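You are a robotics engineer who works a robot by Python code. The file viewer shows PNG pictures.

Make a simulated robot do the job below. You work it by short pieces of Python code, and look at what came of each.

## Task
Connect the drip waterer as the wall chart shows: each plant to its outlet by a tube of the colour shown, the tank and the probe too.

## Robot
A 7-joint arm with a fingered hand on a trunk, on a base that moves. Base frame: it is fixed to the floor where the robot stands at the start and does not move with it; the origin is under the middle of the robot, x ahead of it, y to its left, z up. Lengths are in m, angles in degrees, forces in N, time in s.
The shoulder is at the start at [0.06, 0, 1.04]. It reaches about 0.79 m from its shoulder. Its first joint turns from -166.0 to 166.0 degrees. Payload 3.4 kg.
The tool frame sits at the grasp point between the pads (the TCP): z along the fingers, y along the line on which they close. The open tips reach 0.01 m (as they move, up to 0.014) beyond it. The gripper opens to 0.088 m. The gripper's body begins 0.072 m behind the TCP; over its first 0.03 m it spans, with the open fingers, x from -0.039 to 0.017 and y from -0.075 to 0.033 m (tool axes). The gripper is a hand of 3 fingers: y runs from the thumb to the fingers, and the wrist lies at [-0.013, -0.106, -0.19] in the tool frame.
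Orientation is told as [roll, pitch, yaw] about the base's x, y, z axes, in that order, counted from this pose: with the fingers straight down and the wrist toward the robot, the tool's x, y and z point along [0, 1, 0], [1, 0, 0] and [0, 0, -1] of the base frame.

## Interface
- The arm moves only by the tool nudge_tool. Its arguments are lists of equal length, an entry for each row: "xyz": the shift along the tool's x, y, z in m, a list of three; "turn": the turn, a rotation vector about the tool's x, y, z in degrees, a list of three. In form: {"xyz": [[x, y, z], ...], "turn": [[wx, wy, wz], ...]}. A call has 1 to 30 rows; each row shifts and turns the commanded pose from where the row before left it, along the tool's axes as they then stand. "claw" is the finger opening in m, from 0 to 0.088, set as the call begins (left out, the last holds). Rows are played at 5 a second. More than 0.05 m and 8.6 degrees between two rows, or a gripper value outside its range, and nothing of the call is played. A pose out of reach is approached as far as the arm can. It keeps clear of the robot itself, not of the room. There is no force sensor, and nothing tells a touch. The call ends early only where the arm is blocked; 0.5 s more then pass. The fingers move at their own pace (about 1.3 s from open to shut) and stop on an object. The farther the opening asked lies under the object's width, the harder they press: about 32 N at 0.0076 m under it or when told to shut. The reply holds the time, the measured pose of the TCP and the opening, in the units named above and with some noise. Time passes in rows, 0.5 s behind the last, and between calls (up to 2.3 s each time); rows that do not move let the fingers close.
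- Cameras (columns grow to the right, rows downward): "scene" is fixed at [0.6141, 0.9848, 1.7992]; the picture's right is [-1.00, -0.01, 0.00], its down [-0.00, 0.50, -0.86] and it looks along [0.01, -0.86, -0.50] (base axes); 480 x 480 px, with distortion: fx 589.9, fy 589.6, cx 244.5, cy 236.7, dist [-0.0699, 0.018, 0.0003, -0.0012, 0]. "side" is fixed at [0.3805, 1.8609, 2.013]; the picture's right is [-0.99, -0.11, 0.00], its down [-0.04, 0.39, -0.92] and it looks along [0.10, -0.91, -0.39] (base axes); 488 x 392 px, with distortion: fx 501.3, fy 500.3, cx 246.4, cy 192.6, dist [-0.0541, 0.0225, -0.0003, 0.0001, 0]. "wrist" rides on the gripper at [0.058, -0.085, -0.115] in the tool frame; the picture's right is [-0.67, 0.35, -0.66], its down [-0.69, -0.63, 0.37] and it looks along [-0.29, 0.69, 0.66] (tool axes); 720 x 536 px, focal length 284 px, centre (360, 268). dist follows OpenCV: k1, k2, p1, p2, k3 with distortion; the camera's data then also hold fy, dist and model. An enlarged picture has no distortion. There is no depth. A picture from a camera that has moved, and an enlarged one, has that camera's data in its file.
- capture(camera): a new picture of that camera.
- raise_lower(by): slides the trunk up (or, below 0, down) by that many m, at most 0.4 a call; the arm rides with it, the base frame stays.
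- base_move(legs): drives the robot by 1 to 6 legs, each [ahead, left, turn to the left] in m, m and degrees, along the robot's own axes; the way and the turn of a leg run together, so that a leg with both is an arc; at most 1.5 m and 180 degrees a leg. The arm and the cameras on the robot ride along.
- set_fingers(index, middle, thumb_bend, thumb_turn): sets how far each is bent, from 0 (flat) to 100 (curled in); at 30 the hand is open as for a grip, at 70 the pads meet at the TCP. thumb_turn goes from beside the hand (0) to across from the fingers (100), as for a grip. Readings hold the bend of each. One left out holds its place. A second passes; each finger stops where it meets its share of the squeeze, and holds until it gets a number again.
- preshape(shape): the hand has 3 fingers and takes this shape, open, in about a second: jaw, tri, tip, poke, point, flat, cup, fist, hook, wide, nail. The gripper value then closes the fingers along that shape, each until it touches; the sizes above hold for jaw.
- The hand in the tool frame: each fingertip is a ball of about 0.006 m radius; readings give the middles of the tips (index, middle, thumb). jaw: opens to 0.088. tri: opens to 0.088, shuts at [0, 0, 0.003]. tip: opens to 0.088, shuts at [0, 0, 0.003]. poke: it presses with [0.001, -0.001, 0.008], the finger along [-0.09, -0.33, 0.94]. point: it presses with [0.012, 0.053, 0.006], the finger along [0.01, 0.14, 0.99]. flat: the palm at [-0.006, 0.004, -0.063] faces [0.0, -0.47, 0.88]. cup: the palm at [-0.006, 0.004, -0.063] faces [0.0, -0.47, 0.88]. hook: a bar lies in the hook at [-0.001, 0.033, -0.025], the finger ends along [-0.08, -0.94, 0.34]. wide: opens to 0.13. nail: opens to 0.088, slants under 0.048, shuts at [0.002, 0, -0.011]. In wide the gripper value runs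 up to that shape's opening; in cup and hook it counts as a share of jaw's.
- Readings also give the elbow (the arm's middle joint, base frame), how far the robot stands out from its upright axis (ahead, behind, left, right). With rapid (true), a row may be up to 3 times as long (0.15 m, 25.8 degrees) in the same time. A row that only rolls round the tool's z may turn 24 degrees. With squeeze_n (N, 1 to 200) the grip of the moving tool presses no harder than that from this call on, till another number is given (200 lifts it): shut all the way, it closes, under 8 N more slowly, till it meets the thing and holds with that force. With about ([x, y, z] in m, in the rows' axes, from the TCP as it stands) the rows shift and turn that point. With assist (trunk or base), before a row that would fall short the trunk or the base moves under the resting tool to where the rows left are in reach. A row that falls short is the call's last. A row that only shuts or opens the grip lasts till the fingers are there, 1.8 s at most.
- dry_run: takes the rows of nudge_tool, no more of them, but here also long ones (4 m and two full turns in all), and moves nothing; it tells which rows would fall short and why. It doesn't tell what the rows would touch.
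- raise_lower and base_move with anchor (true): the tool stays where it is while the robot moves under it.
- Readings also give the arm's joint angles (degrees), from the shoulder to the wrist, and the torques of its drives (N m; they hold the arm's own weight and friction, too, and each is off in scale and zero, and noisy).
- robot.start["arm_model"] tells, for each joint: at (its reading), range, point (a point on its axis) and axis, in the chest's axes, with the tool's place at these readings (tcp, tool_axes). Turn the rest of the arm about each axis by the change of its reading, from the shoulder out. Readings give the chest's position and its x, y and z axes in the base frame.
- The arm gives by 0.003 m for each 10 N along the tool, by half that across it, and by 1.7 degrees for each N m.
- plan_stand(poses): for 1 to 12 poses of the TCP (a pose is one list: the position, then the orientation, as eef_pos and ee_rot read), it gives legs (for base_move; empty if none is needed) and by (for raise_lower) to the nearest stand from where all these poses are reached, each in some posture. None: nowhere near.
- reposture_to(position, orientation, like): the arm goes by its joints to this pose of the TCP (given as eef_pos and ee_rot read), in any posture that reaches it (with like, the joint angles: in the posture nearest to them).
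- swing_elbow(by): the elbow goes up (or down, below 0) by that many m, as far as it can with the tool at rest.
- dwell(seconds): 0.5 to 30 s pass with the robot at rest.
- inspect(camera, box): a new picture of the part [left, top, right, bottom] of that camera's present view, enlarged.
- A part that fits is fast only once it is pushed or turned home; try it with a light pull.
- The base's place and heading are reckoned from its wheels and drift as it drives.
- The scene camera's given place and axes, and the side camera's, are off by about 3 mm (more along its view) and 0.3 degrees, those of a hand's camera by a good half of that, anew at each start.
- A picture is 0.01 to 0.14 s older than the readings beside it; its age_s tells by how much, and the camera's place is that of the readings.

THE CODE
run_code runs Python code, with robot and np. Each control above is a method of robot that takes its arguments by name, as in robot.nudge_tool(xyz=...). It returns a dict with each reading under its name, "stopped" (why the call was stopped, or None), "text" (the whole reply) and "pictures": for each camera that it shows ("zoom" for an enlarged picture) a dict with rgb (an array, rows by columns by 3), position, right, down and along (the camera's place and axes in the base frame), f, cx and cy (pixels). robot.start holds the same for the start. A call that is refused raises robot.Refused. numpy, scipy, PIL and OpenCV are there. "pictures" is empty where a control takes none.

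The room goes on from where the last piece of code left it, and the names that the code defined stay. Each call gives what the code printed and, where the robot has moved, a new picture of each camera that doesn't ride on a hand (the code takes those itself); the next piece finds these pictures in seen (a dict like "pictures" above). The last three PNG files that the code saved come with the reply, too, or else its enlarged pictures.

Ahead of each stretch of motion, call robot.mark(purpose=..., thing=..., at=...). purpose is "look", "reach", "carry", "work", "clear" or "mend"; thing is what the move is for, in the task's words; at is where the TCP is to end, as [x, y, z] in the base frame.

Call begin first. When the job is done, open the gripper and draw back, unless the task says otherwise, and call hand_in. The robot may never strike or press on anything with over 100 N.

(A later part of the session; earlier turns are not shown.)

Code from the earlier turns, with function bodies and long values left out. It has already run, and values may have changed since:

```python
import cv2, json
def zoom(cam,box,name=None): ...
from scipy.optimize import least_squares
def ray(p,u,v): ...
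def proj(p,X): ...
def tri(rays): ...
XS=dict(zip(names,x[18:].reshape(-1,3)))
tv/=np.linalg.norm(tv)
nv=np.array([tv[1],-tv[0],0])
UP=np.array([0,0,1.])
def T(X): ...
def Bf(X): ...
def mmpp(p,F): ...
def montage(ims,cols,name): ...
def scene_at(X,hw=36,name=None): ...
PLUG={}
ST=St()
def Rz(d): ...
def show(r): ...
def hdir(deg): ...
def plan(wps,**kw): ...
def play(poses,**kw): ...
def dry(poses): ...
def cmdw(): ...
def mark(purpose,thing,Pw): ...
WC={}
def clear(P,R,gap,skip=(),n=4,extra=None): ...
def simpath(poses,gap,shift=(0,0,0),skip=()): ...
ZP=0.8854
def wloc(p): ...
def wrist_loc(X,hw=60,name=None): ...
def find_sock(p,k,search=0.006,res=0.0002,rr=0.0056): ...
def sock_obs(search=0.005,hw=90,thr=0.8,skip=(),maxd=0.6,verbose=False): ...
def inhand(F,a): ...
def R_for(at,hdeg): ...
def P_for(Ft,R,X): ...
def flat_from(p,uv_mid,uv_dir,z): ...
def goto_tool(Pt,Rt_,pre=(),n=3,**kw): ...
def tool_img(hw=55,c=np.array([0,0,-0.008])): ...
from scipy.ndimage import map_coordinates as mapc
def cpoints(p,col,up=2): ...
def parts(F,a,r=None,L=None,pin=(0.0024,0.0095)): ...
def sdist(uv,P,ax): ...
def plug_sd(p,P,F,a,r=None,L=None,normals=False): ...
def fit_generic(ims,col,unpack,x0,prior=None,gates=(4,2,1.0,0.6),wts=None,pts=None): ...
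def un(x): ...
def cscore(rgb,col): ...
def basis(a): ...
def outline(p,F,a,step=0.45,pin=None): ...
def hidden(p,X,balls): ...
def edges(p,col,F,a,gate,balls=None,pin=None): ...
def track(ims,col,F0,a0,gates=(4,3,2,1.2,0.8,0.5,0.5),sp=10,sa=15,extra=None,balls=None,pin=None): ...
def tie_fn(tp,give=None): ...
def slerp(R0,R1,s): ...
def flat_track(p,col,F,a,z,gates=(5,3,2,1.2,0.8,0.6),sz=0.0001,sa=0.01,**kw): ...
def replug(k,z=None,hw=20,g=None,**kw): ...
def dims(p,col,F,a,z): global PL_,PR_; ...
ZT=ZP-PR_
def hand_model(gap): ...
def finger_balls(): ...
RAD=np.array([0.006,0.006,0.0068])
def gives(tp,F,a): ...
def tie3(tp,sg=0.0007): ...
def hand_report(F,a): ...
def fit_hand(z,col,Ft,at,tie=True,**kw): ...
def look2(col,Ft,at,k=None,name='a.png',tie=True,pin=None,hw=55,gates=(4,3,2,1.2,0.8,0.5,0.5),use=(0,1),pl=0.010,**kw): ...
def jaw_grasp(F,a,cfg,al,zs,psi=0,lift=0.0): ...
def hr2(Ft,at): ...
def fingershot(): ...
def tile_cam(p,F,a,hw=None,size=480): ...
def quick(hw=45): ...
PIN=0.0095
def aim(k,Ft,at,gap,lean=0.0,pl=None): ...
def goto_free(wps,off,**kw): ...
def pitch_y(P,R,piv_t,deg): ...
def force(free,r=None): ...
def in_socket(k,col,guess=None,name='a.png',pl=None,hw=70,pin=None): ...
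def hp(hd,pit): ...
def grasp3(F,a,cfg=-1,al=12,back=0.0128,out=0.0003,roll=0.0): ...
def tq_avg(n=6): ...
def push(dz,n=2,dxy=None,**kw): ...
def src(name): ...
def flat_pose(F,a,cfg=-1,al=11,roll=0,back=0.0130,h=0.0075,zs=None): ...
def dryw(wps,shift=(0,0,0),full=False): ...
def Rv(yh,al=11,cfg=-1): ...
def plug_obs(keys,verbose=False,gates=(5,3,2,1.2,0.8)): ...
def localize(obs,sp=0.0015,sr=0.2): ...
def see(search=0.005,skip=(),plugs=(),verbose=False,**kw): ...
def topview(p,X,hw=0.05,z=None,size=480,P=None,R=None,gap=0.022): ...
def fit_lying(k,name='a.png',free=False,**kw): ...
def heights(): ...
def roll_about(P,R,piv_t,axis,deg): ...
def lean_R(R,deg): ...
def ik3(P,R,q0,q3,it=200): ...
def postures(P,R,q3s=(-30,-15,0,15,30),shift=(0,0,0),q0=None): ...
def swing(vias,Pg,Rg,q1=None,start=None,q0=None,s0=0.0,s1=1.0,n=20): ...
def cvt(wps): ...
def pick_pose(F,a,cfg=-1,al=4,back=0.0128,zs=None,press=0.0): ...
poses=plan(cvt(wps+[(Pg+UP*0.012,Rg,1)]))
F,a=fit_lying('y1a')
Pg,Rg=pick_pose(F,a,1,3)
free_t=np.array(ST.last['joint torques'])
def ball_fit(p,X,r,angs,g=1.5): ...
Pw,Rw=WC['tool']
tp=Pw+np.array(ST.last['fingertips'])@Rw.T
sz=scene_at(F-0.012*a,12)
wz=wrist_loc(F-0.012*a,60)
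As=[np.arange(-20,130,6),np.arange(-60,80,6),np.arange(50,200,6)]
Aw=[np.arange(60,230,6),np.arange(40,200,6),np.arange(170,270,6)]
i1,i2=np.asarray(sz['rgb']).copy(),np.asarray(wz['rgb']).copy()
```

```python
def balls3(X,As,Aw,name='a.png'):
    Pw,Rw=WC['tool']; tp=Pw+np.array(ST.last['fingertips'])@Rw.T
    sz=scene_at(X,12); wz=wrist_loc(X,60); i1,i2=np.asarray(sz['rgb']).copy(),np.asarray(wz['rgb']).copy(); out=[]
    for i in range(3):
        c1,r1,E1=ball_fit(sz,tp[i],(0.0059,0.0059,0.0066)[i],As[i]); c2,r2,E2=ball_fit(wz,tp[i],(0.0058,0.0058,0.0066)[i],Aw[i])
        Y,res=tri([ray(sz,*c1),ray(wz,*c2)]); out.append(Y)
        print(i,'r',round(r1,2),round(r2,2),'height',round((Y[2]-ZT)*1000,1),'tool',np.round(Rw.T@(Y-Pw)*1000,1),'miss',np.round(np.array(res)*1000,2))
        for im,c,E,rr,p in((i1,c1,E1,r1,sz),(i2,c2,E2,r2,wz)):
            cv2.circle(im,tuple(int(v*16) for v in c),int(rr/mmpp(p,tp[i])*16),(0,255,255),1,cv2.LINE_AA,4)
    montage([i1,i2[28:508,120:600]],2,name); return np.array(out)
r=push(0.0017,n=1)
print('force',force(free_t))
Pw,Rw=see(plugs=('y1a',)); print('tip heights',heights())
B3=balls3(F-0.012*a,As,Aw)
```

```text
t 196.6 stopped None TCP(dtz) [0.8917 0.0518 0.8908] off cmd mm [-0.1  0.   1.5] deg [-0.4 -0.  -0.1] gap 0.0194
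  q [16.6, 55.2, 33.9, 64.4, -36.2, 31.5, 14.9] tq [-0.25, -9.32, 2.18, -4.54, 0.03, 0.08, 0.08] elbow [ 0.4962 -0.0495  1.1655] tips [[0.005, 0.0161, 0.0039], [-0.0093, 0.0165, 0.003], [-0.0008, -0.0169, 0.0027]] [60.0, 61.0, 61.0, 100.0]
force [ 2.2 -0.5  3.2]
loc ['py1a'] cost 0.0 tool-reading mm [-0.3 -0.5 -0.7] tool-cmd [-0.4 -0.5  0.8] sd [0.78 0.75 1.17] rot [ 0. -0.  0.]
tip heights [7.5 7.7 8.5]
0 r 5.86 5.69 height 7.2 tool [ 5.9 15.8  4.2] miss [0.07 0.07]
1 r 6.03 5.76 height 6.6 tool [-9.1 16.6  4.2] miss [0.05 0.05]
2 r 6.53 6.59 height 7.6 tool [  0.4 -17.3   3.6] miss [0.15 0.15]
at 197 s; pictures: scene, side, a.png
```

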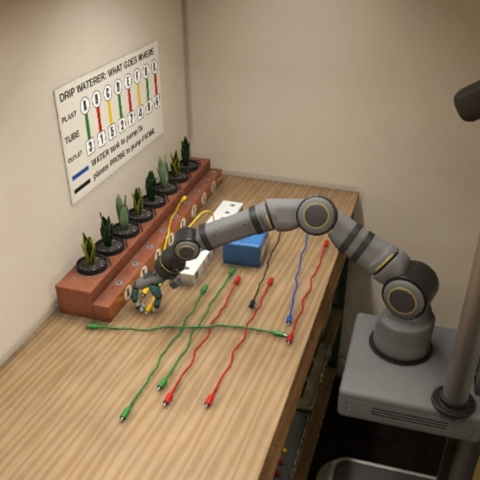

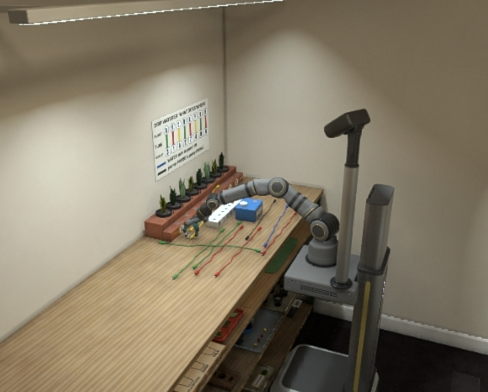

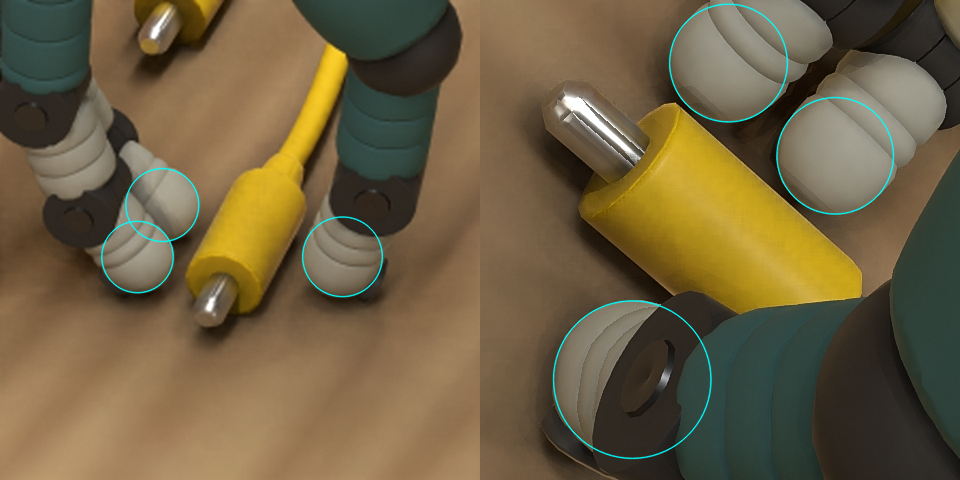

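```python
Pc,Rc=cmdw()
mark('mend','yellow tube, dropped plug',Bf([0.665,0.0,0.892]))
r=play(plan([(Pc,Rc,3),(Pc+UP*0.004,Rc,1),(Pc+UP*0.022,Rc,1.5)]),claw=0.0,squeeze_n=14)
Pw,Rw=see()
Ft,at=look2('y',np.array([0.0102,0,0.005]),np.array([0.9988,0,0.05]),None,tie=True,pl=PIN,sp=3,sa=8,pin=(0.0025,PIN))
z=tool_img(); WC['t0']=z
```

```text
t 198.7 stopped None TCP(dtz) [0.8918 0.052  0.9101] off cmd mm [ 0.   0.2 -1.2] deg [-0.2  0.1 -0.1] gap 0.0001
  q [16.9, 53.7, 34.9, 63.3, -35.0, 34.2, 13.8] tq [0.2, -11.76, 2.8, -6.59, -0.03, -0.47, 0.08] elbow [ 0.4957 -0.049   1.1718] tips [[0.0066, 0.0036, 0.004], [-0.0089, 0.0035, 0.0046], [-0.0012, -0.0054, 0.0017]] [70.0, 71.0, 70.0, 100.0]
loc [] cost 0 tool-reading mm [-0.3 -0.5 -0.6] tool-cmd [-0.2 -0.3 -1.8] sd [1. 1. 1.] rot [0. 0. 0.]
in hand F [ 0.0106 -0.0011  0.014 ] a [ 0.9783  0.1546 -0.1381] alpha -8.0 behind [ 1.8 17.  10.5] outward [10.5 12.  13.8] give [-0.9  1.6  0.8] sd [0.3  0.28 0.5  1.27 1.55] [33, 17]
  F [0.8891 0.0626 0.8961] a [0.0417 0.9814 0.1875]
at 199 s; pictures: scene, side, a.png
```

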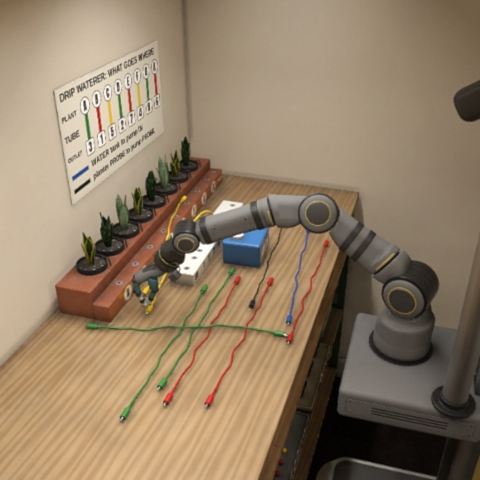

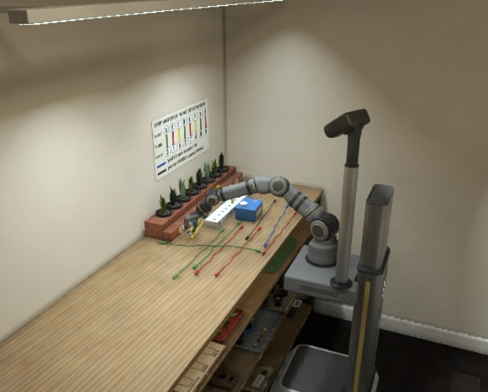

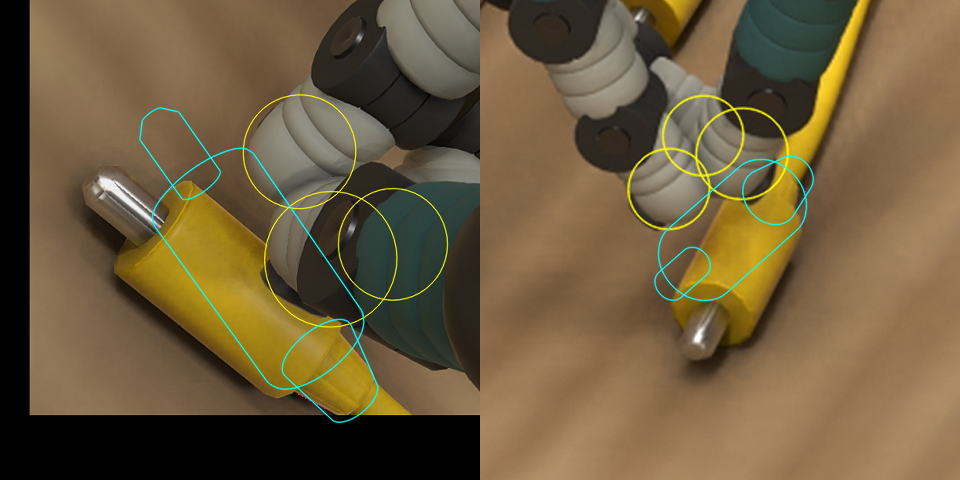

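```python
F0=PLUG['y1a'][0].copy()
im=replug('y1a'); montage([im],1,'a.png'); print(T(PLUG['y1a'][0]-F0)*1000)
Pw,Rw=see(plugs=('y1a',),verbose=True)
```

```text
y1a [0.8878 0.0612 0.8854] yaw 96.8 pitch 0.0 [115] 7.2
[-2.4915 -0.3121 -0.0958]
y1a 0.167 [118] 4.8 [-0.2 -0.4  0. ] 0.3 True
loc ['py1a'] cost 0.0 tool-reading mm [-0.3 -0.6 -0.6] tool-cmd [-0.3 -0.4 -1.8] sd [0.72 0.7  1.24] rot [-0.  0.  0.]
at 199 s; pictures: a.png
```

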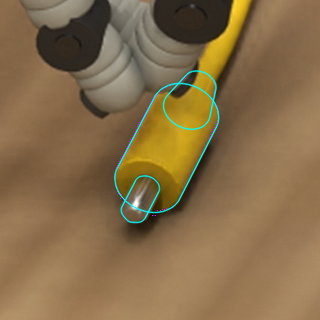

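```python
F,a=PLUG['y1a']; Pg,Rg=pick_pose(F,a,1,3,back=0.0135)
mark('mend','yellow tube, dropped plug',Pg)
Pw,Rw=WC['tool']
r=goto_tool(Pg-UP*0.0028,Rg,pre=[(Pw,Rw,1.5)],n=2.5,claw=0.021)
print('force',force(free_t))
Pw,Rw=see(plugs=('y1a',)); B3=balls3(F-0.012*a,As,Aw,'b.png'); hand_report(*inhand(F,a))
r=robot.nudge_tool(xyz=[[0,0,0]],turn=[[0,0,0]],claw=0.0,squeeze_n=16); ST.last=r; show(r)
print('force',force(free_t))
Pw,Rw=see(plugs=('y1a',))
Ft,at=look2('y',*inhand(F,a),None,tie=True,pl=PIN,sp=3,sa=8,pin=(0.0025,PIN))
```

```text
t 201.0 stopped None TCP(dtz) [0.8891 0.0522 0.8904] off cmd mm [-0.3  2.1  1.2] deg [ 0.3 -0.  -0.3] gap 0.0198
  q [17.2, 54.7, 34.0, 65.3, -35.2, 31.1, 14.4] tq [0.11, -9.98, 1.88, -4.93, -0.1, 0.04, -0.02] elbow [ 0.4964 -0.054   1.166 ] tips [[0.0055, 0.0175, 0.0031], [-0.0092, 0.0158, 0.0025], [0.0, -0.0169, 0.0033]] [60.0, 61.0, 61.0, 100.0]
force [2.5 0.2 2.2]
loc ['py1a'] cost 0.1 tool-reading mm [-0.1 -2.1 -0.6] tool-cmd [-0.5  0.   0.6] sd [0.79 0.73 1.18] rot [-0.  0. -0.]
0 r 5.85 5.68 height 7.7 tool [ 6.1 15.9  3.6] miss [0.19 0.19]
1 r 5.93 5.72 height 6.5 tool [-9.1 16.2  3.9] miss [0.14 0.14]
2 r 6.42 6.59 height 8.1 tool [  0.9 -17.3   2.9] miss [0.02 0.02]
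in hand F [0.0109 0.0001 0.0051] a [ 0.9982 -0.003   0.0591] alpha 3.4 behind [ 5.6 20.3 10.9] outward [1.6 1.4 1.1] give [4.9 3.2 3.8] sd [0.08 0.09 0.1  0.81 1.08] [90]
t 202.0 stopped None TCP(dtz) [0.8891 0.0502 0.89  ] off cmd mm [-0.4  0.1  0.8] deg [ 0.1 -0.1 -0.3] gap 0.0087
  q [17.2, 54.7, 33.8, 65.5, -35.3, 30.9, 14.5] tq [0.28, -9.76, 2.19, -4.05, 0.06, 0.19, 0.03] elbow [ 0.4921 -0.0508  1.1694] tips [[0.0052, 0.0105, 0.0045], [-0.0097, 0.0118, 0.0027], [0.0001, -0.0101, 0.0024]] [66.0, 66.0, 66.0, 100.0]
force [5.1 0.2 1.9]
loc ['py1a'] cost 0.0 tool-reading mm [-0.2 -0.3 -0.4] tool-cmd [-0.6 -0.2  0.4] sd [0.79 0.73 1.18] rot [ 0. -0.  0.]
in hand F [ 0.0102 -0.0003  0.0046] a [ 0.9762 -0.1756 -0.1275] alpha -7.4 behind [ 6.8 21.3  7.9] outward [0.7 4.5 3.5] give [-2.7 -2.9 -1.5] sd [0.16 0.12 0.23 0.54 0.81] [78, 42]
  F [0.8874 0.0602 0.8856] a [-0.2874  0.94    0.1838]
at 202 s; pictures: scene, side, b.png, a.png
```

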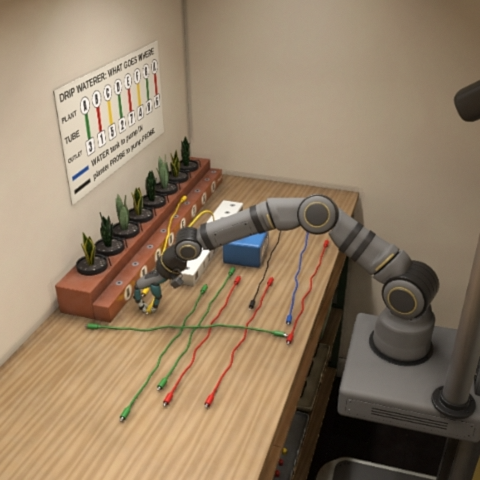

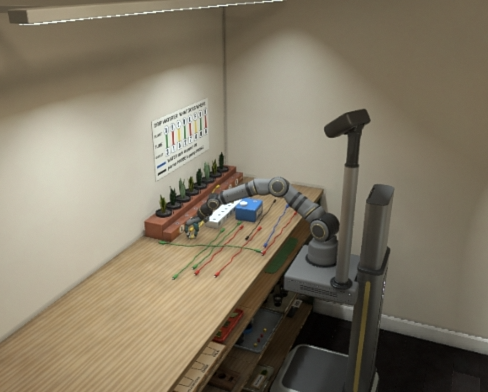

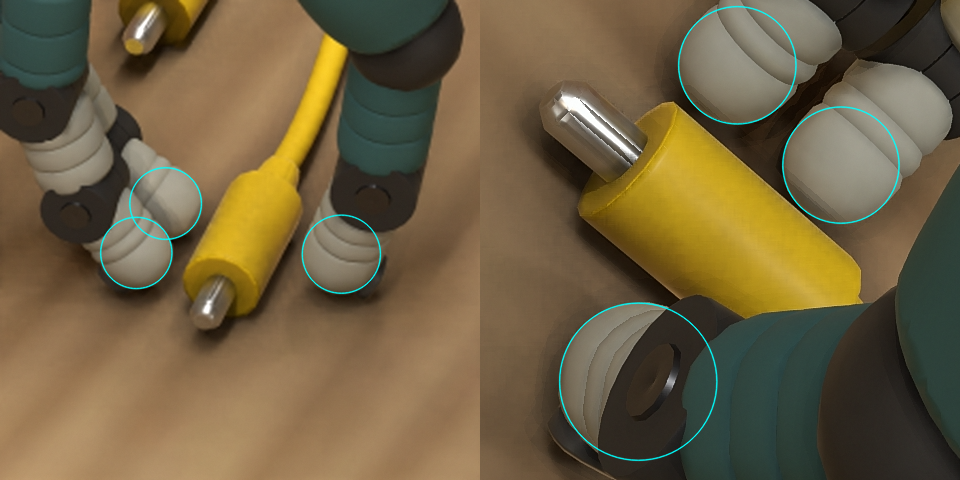

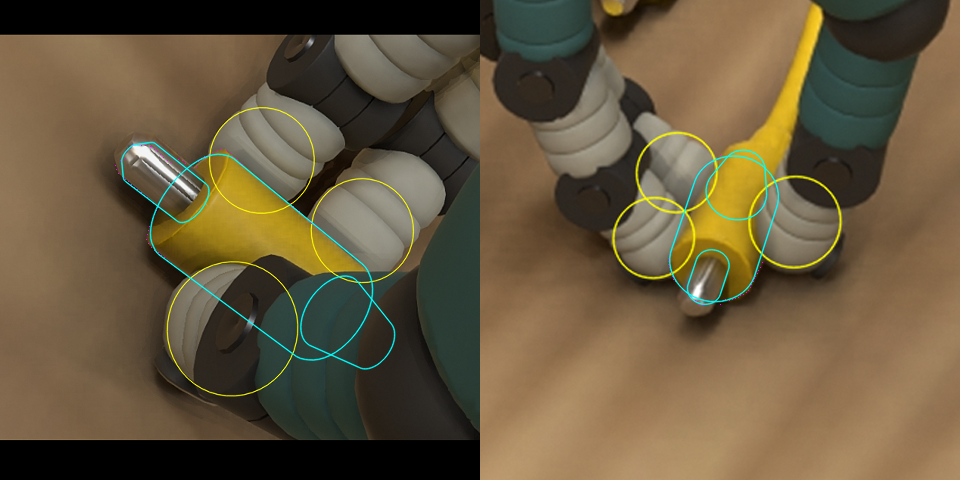

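```python
def tool_zoom():
    return np.asarray(zoom('wrist',[300,265,420,355])['rgb'])
t0=tool_zoom()
Pc,Rc=cmdw()
r=play(plan([(Pc+UP*0.012,Rc,2)]))
t1=tool_zoom()
montage([t0,t1],2,'a.png')
```

```text
t 203.6 stopped None TCP(dtz) [0.8888 0.0492 0.9002] off cmd mm [-0.7 -0.8 -1. ] deg [ 0.2  0.1 -0.3] gap 0.0081
  q [17.6, 53.8, 34.5, 65.1, -34.6, 32.4, 13.8] tq [0.23, -11.98, 2.68, -6.55, -0.01, -0.5, 0.09] elbow [ 0.4945 -0.049   1.1725] tips [[0.0061, 0.0086, 0.0031], [-0.0073, 0.0114, 0.0033], [0.0001, -0.0101, 0.0024]] [67.0, 66.0, 67.0, 100.0]
at 204 s; pictures: scene, side, a.png
```

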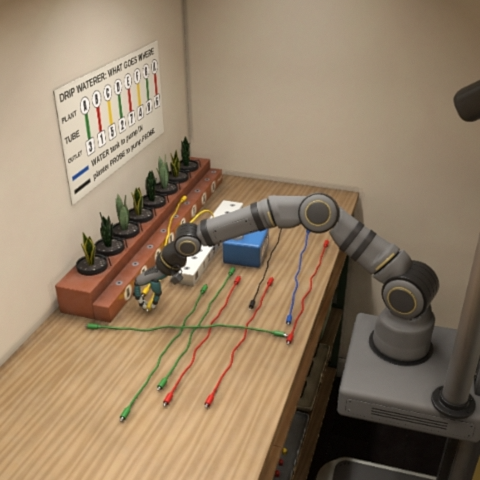

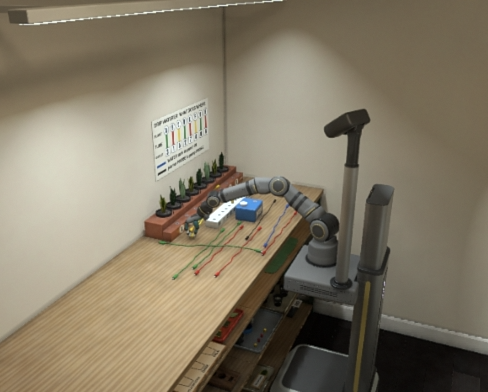

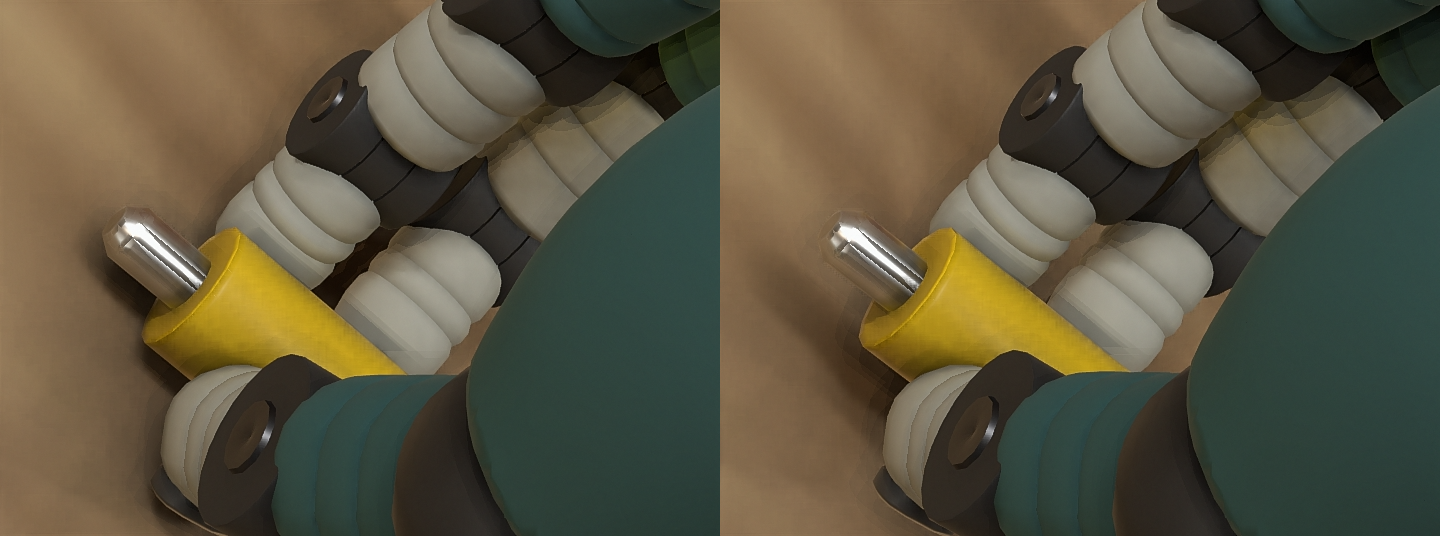

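```python
Pw,Rw=see()
Ft,at=np.array([0.0107,0,0.0052]),np.array([0.998,0,0.06])
Fg=Bf([0.660,0.018,ZP]); ag=hdir(127)
yaw=127-np.degrees(np.arctan2(T(Rw@at)[1],T(Rw@at)[0])); Rg=Rz(yaw)@Rw; Pg=Fg-Rg@Ft
wps=[(Pw+UP*0.05-nv*0.02,slerp(Rw,Rg,0.1)),(Bf([0.75,0.035,0.965]),slerp(Rw,Rg,0.65)),(Pg+UP*0.03,Rg),(Pg+UP*0.006,Rg,1.5)]
poses=plan(cvt(wps)); print(simpath(poses,0.008))
mark('mend','yellow tube, dropped plug',Pg)
r=play(poses)
t2=tool_zoom(); montage([t1,t2],2,'a.png')
Pw,Rw=see(plugs=('g3a','r3a','ba','r2b','g1b'),verbose=True)
```

```text
loc [] cost 0 tool-reading mm [-0.4 -0.7 -0. ] tool-cmd [-1.1 -1.5 -1. ] sd [1. 1. 1.] rot [0. 0. 0.]
(10, [('mtip-table', 8.0), ('mid-table', 12.8), ('mid-ledge', 33.3), ('index-ledge', 45.1), ('palm-table', 77.1)], [78, 38, 75, 123, -18, 23, -35], 0.0001)
t 206.1 stopped None TCP(dtz) [0.6661 0.0109 0.8964] off cmd mm [-1.6  0.2 -0.5] deg [0.3 0.2 0. ] gap 0.0082
  q [78.1, 40.2, 76.3, 122.6, -23.2, 23.4, -30.8] tq [-0.21, -4.82, 3.74, -5.04, 0.07, -0.39, 0.08] elbow [ 0.3403 -0.1684  1.2333] tips [[0.0057, 0.0103, 0.0035], [-0.0073, 0.0114, 0.0033], [0.0008, -0.01, 0.002]] [66.0, 66.0, 67.0, 100.0]
g1b 0.225 [175] 5.7 [ 1.  -0.7 -0. ] 0.3 True
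loc ['pg1b'] cost 0.1 tool-reading mm [ 0.1 -0.9 -0.9] tool-cmd [-1.5 -0.7 -1.4] sd [1.15 0.89 0.88] rot [ 0.01  0.01 -0.01]
at 206 s; pictures: scene, side, a.png
```

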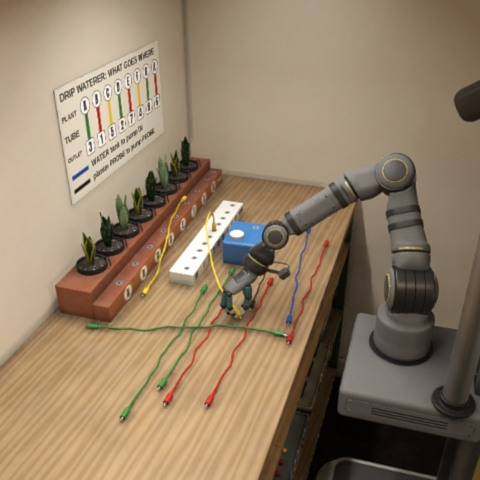

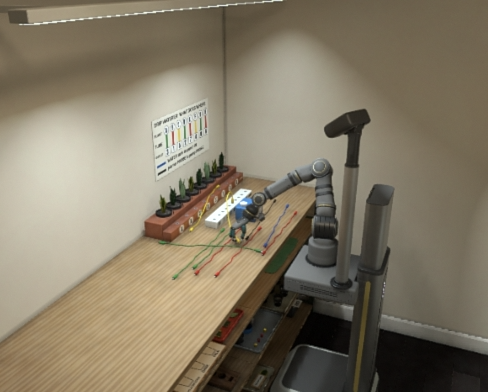

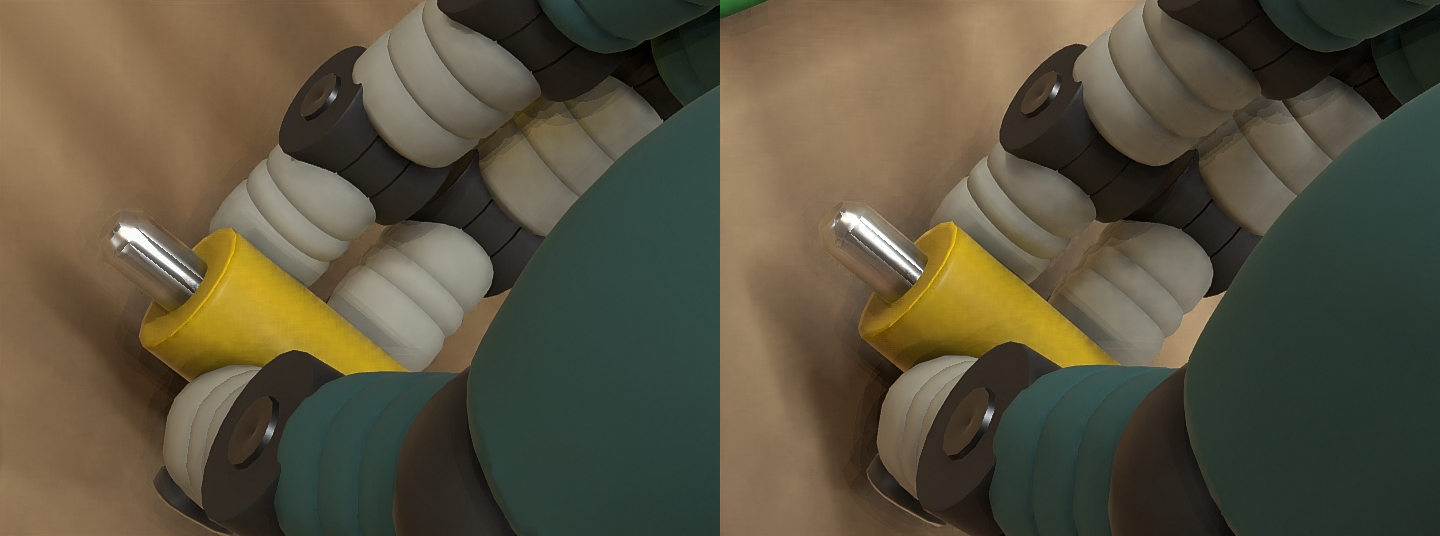

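```python
t3=tool_zoom()
r=robot.dwell(seconds=3); ST.last=r; show(r)
t4=tool_zoom(); montage([t3,t4],2,'a.png')
def shift_of(A,B,box):
    x0,y0,x1,y1=box; g=lambda I:cv2.cvtColor(I,cv2.COLOR_RGB2GRAY).astype(np.float32)
    s=cv2.matchTemplate(g(B)[y0-25:y1+25,x0-25:x1+25],g(A)[y0:y1,x0:x1],cv2.TM_CCOEFF_NORMED); i,j=np.unravel_index(s.argmax(),s.shape); return (j-25,i-25,round(float(s.max()),2))
BX={'pin':(105,205,230,330),'thumb':(215,370,300,480),'index':(285,55,370,150),'mid':(400,215,500,300)}
for A,B,n in ((t0,t1,'0-1'),(t1,t2,'1-2'),(t2,t3,'2-3'),(t3,t4,'3-4')): print(n,{k:shift_of(A,B,b) for k,b in BX.items()})
```

```text
t 209.1 stopped None TCP(dtz) [0.6661 0.0111 0.8964] off cmd mm [-1.6  0.4 -0.5] deg [ 0.2  0.3 -0.1] gap 0.0082
  q [78.0, 40.1, 76.3, 122.6, -23.2, 23.5, -30.7] tq [0.3, -5.22, 3.88, -4.49, 0.09, -0.36, 0.07] elbow [ 0.3403 -0.1684  1.2333] tips [[0.0057, 0.0103, 0.0035], [-0.0073, 0.0114, 0.0033], [0.0008, -0.01, 0.002]] [66.0, 66.0, 67.0, 100.0]
0-1 {'pin': (np.int64(-3), np.int64(4), 0.83), 'thumb': (np.int64(3), np.int64(-3), 0.98), 'index': (np.int64(-6), np.int64(-3), 0.92), 'mid': (np.int64(-8), np.int64(-7), 0.99)}
1-2 {'pin': (np.int64(1), np.int64(-10), 0.77), 'thumb': (np.int64(-3), np.int64(-11), 0.94), 'index': (np.int64(2), np.int64(-4), 0.89), 'mid': (np.int64(0), np.int64(0), 0.96)}
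2-3 {'pin': (np.int64(0), np.int64(0), 1.0), 'thumb': (np.int64(0), np.int64(0), 1.0), 'index': (np.int64(0), np.int64(0), 1.0), 'mid': (np.int64(0), np.int64(0), 1.0)}
3-4 {'pin': (np.int64(0), np.int64(0), 1.0), 'thumb': (np.int64(0), np.int64(0), 1.0), 'index': (np.int64(0), np.int64(0), 1.0), 'mid': (np.int64(0), np.int64(0), 1.0)}
at 209 s; pictures: scene, side, a.png
```

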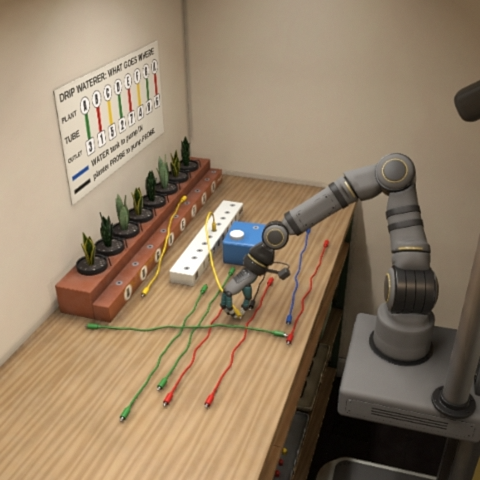

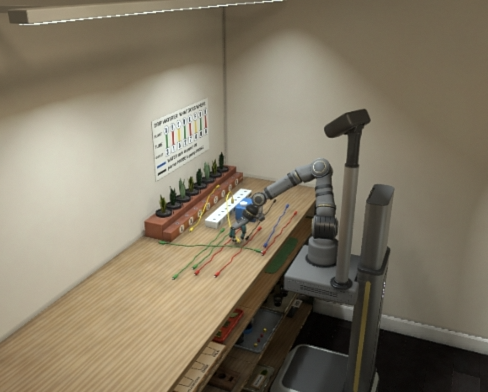

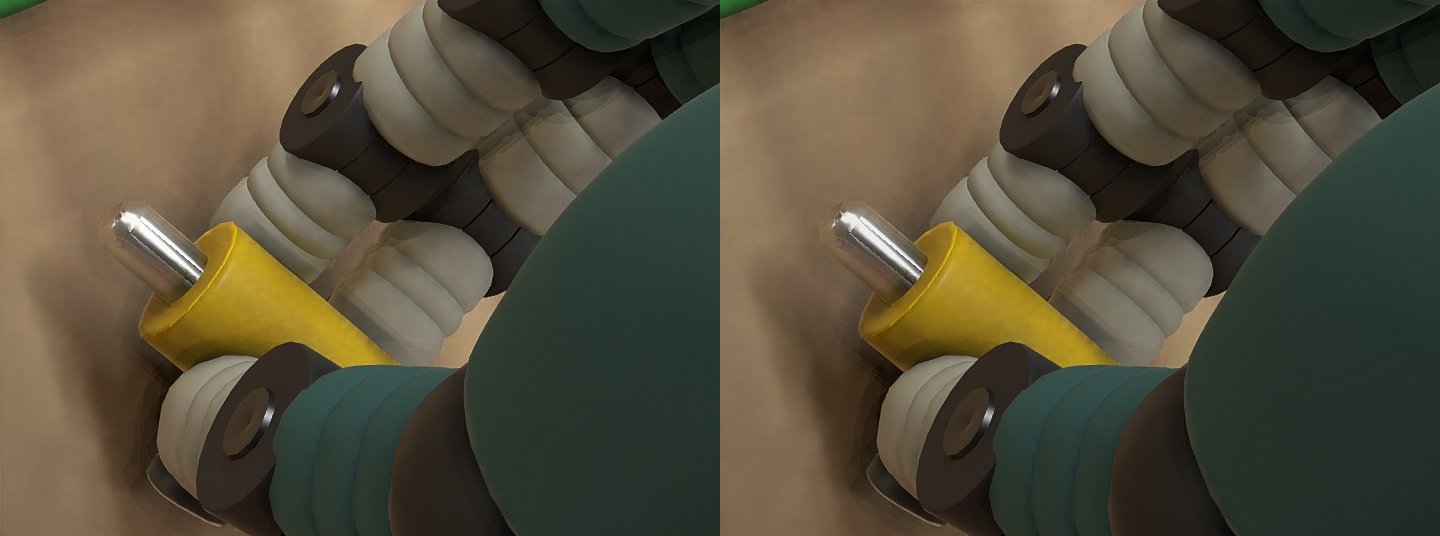

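```python
Pw,Rw=WC['tool']
Fg=Pw+Rw@Ft; ag=Rw@at; print(T(Fg),T(ag)); Fg[2]=ZP; ag[2]=0; ag/=np.linalg.norm(ag)
Pg,Rg=pick_pose(Fg,ag,-1,7,back=0.0122)
for q in postures(Pg+UP*0.012,Rg)[:4]: print(np.round(q))
Pd=Pw-UP*0.0045
for q1 in ([-14,49,-13,70,-2,102,146],None):
    wps=swing([(0.15,Pd+UP*0.035),(0.5,Pd+UP*0.06),(0.88,Pg+UP*0.04)],Pg+UP*0.012,Rg,q1=q1,s0=0.08,s1=0.92,start=(Pd,Rw))
    poses=plan(cvt([(Pd,Rw,1)]+wps+[(Pg+UP*0.012,Rg,1)])); print(WC['q1'],simpath(poses,0.022),dry(poses))
```

```text
[0.6595 0.0187 0.891 ] [-0.6066  0.7947 -0.0014]
[ -8.  43.   0.  75. -12.  98. 150.]
[  2.  44.  15.  75. -20.  99. 156.]
[-18.  44. -15.  75.  -4.  97. 145.]
[  12.   47.   30.   75.  152. -102.  -18.]
[-14, 49, -13, 70, -2, 102, 146] (32, [('mtip-table', 5.9), ('mid-table', 11.3), ('palm-table', 75.0), ('flange-table', 103.2), ('index-pump', 106.0)], [3, 44, 16, 75, -21, 100, 157], 0.0) every row is in reach
[-8, 43, 0, 75, -12, 98, 150] (31, [('mtip-table', 5.9), ('mid-table', 11.2), ('palm-table', 74.9), ('flange-table', 103.1), ('mid-pump', 108.1)], [3, 44, 17, 75, -21, 100, 157], 0.0) every row is in reach
at 209 s; pictures: scene, side
```

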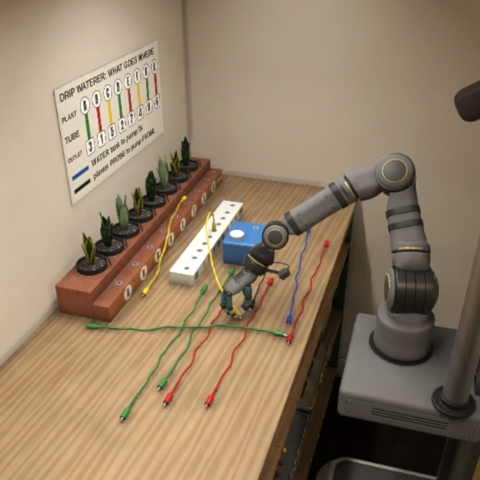

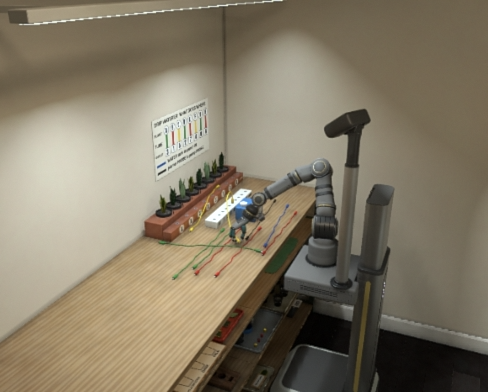

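```python
r=goto_tool(Pd,Rw,n=1)
Pc,Rc=cmdw()
wps=swing([(0.15,Pd+UP*0.035),(0.5,Pd+UP*0.06),(0.88,Pg+UP*0.04)],Pg+UP*0.016,Rg,s0=0.08,s1=0.92,start=(Pd,Rw))
off=Pc-Pd
mark('mend','yellow tube, free plug',Pg)
poses=plan([(Pc,Rc,2)]+[(w[0]+off,)+tuple(w[1:]) for w in wps+[(Pg+UP*0.016,Rg,1)]])
r=play(poses,claw=0.021)
PLUG['y1a']=(Fg,ag); im=replug('y1a')
Pw,Rw=see(plugs=('y1a','r2b','r1b','g2b'),verbose=True); print('tip heights',heights())
F,a=fit_lying('y1a')
```

```text
t 209.9 stopped None TCP(dtz) [0.667  0.0114 0.8913] off cmd mm [-0.8  0.6 -1.1] deg [0.3 0.2 0.1] gap 0.0082
  q [77.2, 40.5, 75.3, 122.5, -23.5, 22.9, -30.7] tq [-0.11, -4.91, 3.49, -4.75, 0.03, -0.48, 0.01] elbow [ 0.3417 -0.1682  1.2328] tips [[0.0057, 0.0103, 0.0035], [-0.0073, 0.0114, 0.0033], [0.0008, -0.01, 0.002]] [66.0, 66.0, 67.0, 100.0]
t 217.9 stopped None TCP(dtz) [0.6686 0.0085 0.9068] off cmd mm [-1.3  0.6 -0.8] deg [0.3 0.1 0.2] gap 0.0194
  q [3.1, 43.8, 16.4, 74.3, -20.8, 100.3, 156.0] tq [0.12, -10.23, 1.38, -5.34, -0.1, 0.56, 0.1] elbow [ 0.4733 -0.0033  1.2059] tips [[0.0047, 0.0157, 0.0043], [-0.0091, 0.0156, 0.0039], [-0.0001, -0.0171, 0.0041]] [60.0, 61.0, 61.0, 100.0]
y1a [0.6583 0.0196 0.8854] yaw 130.1 pitch -0.0 [122] 2.7
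y1a 0.167 [78] 3.4 [-1.4  5.   0. ] 0.4 True
r2b 0.22 [121] 17.8 [-1.2  4.   0. ] 0.7 True
r1b 0.15 [154] 25.6 [-0.5  4.2 -0. ] 0.7 True
loc ['py1a', 'pr2b', 'pr1b'] cost 1.4 tool-reading mm [-1.5  0.8  0.1] tool-cmd [-2.8  1.4 -0.7] sd [0.47 0.34 0.52] rot [-0.06  0.01 -0.06]
tip heights [23.2 25.3 24. ]
y1a moved mm [-0.2  0.3  0.1] deg 0.2 [115] 1.7
at 218 s; pictures: scene, side, a.png
```

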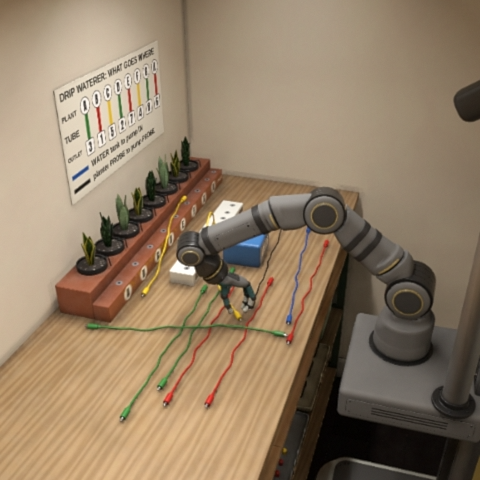

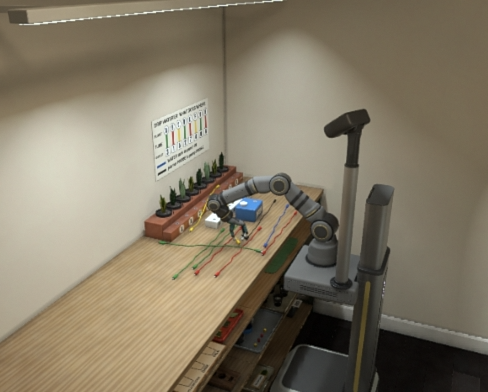

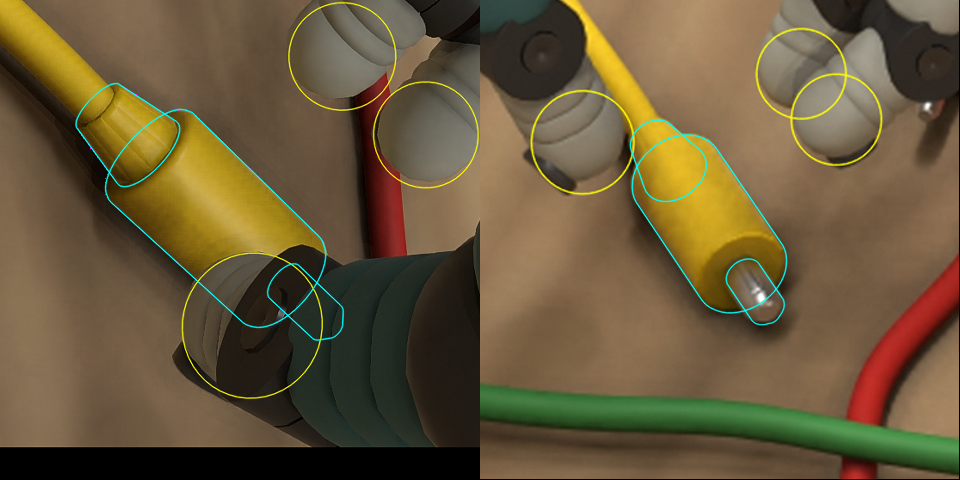

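```python
PLUG['y1a']=(F,a); Pg,Rg=pick_pose(F,a,-1,8,back=0.0124)
free_t=np.array(ST.last['joint torques'])
mark('reach','yellow tube, free plug',Pg)
r=goto_tool(Pg-UP*0.0024,Rg,pre=[(Pg+UP*0.008,Rg,1)],n=2)
print('force',force(free_t))
Pw,Rw=see(plugs=('y1a','r2b','r1b')); hand_report(*inhand(F,a))
B3=balls3(F-0.012*a,[np.arange(150,260,6),np.arange(40,220,6),np.arange(-20,110,6)],[np.arange(30,230,6),np.arange(40,200,6),np.arange(170,270,6)],'b.png')
print('behind',np.round((F-B3)@a*1000,1))
```

```text
t 219.4 stopped None TCP(dtz) [0.6692 0.0078 0.8913] off cmd mm [-1.2  0.7  2.8] deg [-0.1  0.2 -0.1] gap 0.0198
  q [2.6, 45.6, 16.1, 74.7, -22.1, 98.6, 154.5] tq [-0.18, -7.94, 1.52, -3.62, 0.25, -0.66, -0.01] elbow [ 0.4816 -0.0042  1.1966] tips [[0.0052, 0.016, 0.003], [-0.0091, 0.0156, 0.0039], [-0.0001, -0.0171, 0.0041]] [61.0, 61.0, 61.0, 100.0]
force [ 0.1 -0.8  6.6]
loc ['py1a', 'pr2b', 'pr1b'] cost 1.1 tool-reading mm [-2.2  0.3 -0.8] tool-cmd [-3.4  1.   2. ] sd [0.49 0.33 0.49] rot [-0.04  0.02 -0.06]
in hand F [-0.014  -0.0007  0.0069] a [-0.9918  0.0046  0.1276] alpha 7.3 behind [19.4  5.1 14.2] outward [1.4 2.3 1. ] give [4.4 4.  3.1] sd [0.11 0.15 0.1  0.53 0.21] [149]
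0 r 5.99 5.74 height 7.6 tool [ 5.8 15.7  3.4] miss [0.59 0.59]
1 r 5.78 5.81 height 9.5 tool [-8.9 15.8  3.4] miss [0.06 0.06]
2 r 6.56 6.61 height 8.3 tool [  0.9 -17.5   3.1] miss [0.02 0.02]
behind [19.9  5.4 15.3]
at 219 s; pictures: scene, side, b.png
```

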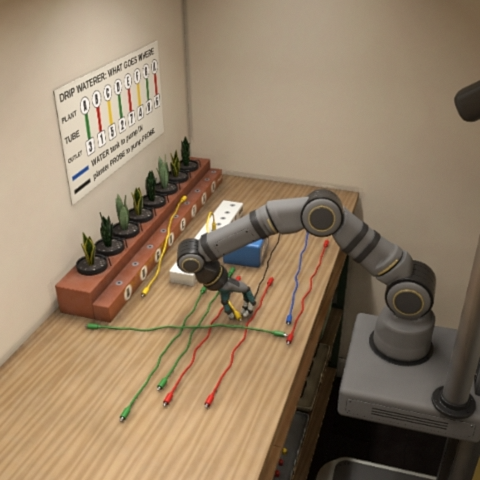

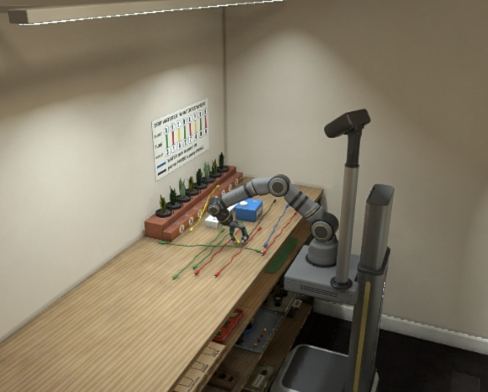

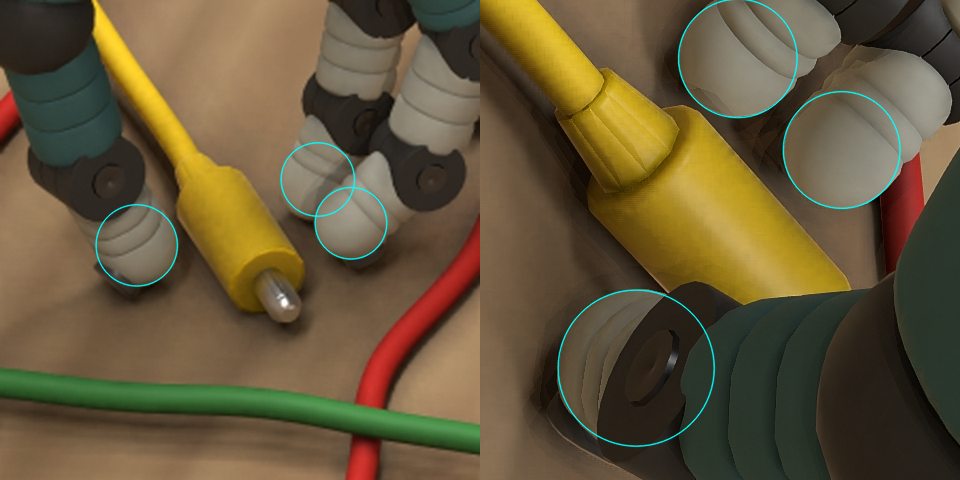

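```python
Pc,Rc=cmdw()
r=play(plan([(Pc+UP*0.0008,Rc,0.5)])[-1:],claw=0.0,squeeze_n=19)
r=robot.nudge_tool(xyz=[[0,0,0]],turn=[[0,0,0]]); ST.last=r; show(r)
t0=tool_zoom()
Pw,Rw=see(plugs=('r2b','r1b'))
Ft,at=np.array([-0.0143,-0.0005,0.0069]),np.array([-0.9912,0.0,0.132])
R=lean_R(R_for(at,18),3.0); P=P_for(Ft,R,XS['C']); Ph=P-(R@at)*(PIN+0.005)
print(clear(P,R,0.008),[np.round(q).tolist() for q in postures(Ph,R)[:3]])
Pm=Bf([0.80,-0.03,0.985])
W=swing([(0.08,Pw+UP*0.02),(0.3,Pw+UP*0.07+nv*0.03),(0.62,Pm),(0.85,Ph+UP*0.05-nv*0.04+tv*0.02),(0.95,Ph+UP*0.02)],Ph,R,s0=0.05,s1=0.75)
k=[i for i,w in enumerate(W) if np.linalg.norm(w[0]-Pm)<1e-6][0]
print(WC['q1'],simpath(plan(cvt(W)),0.008))
Wc=cvt(W)
mark('carry','yellow tube plug to socket C',P)
r=play(plan(Wc[:k+1]))
t1=tool_zoom(); montage([t0,t1],2,'a.png')
```

```text
t 220.3 stopped None TCP(dtz) [0.6684 0.0068 0.8927] off cmd mm [-2.1 -0.3  3.4] deg [-0.3  0.2 -0.2] gap 0.0042
  q [2.6, 45.6, 16.0, 74.6, -22.1, 98.9, 154.4] tq [-0.41, -8.17, 1.93, -5.12, 0.32, -1.62, -0.12] elbow [ 0.4816 -0.0042  1.1966] tips [[0.0047, 0.0129, 0.005], [-0.0083, 0.0093, 0.0041], [0.0004, -0.0123, 0.0029]] [62.0, 65.0, 67.0, 100.0]
t 221.0 stopped None TCP(dtz) [0.6697 0.0085 0.8912] off cmd mm [-0.7  1.5  1.9] deg [-0.2 -0.1  0. ] gap 0.0041
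  q [2.6, 45.6, 16.1, 74.6, -22.0, 98.7, 154.3] tq [0.21, -8.25, 1.72, -3.85, 0.2, -0.53, -0.01] elbow [ 0.4816 -0.0042  1.1966] tips [[0.0048, 0.0096, 0.0038], [-0.0083, 0.0093, 0.0041], [0.0, -0.0093, 0.0032]] [66.0, 66.0, 68.0, 100.0]
loc ['pr2b', 'pr1b'] cost 1.5 tool-reading mm [-1.9  0.4  0.5] tool-cmd [-2.6  1.9  2.4] sd [0.82 0.75 0.79] rot [-0.02  0.01  0.01]
[('mid-ledge', -1.3), ('mtip-ledge', -0.6), ('flange-pump', -0.2), ('ttip-ledge', 7.9)] [[14.0, 60.0, 0.0, 67.0, 11.0, -28.0, 76.0], [5.0, 61.0, -15.0, 67.0, 10.0, -27.0, 90.0], [-3.0, 64.0, -30.0, 67.0, 8.0, -26.0, 105.0]]
[14, 60, 0, 67, 11, -28, 76] (23, [('itip-box', 9.6), ('itip-pots', 10.6), ('mid-ledge', 10.8), ('mtip-ledge', 11.5), ('mtip-box', 13.5)], [-4, 65, -32, 65, 7, -25, 108], 0.0001)
t 224.8 stopped None TCP(dtz) [ 0.8019 -0.031   0.9822] off cmd mm [-0.7  1.  -0.4] deg [0.2 0.2 0.3] gap 0.0
  q [-18.8, 16.5, -25.2, 121.8, -2.6, -15.4, 108.5] tq [-0.1, -6.68, -0.28, -5.83, 0.0, -0.83, -0.03] elbow [0.3725 0.0191 1.2834] tips [[0.0051, 0.004, 0.0026], [-0.0072, 0.0008, 0.0013], [-0.0003, 0.0015, 0.0013]] [70.0, 72.0, 70.0, 100.0]
at 225 s; pictures: scene, side, a.png
```

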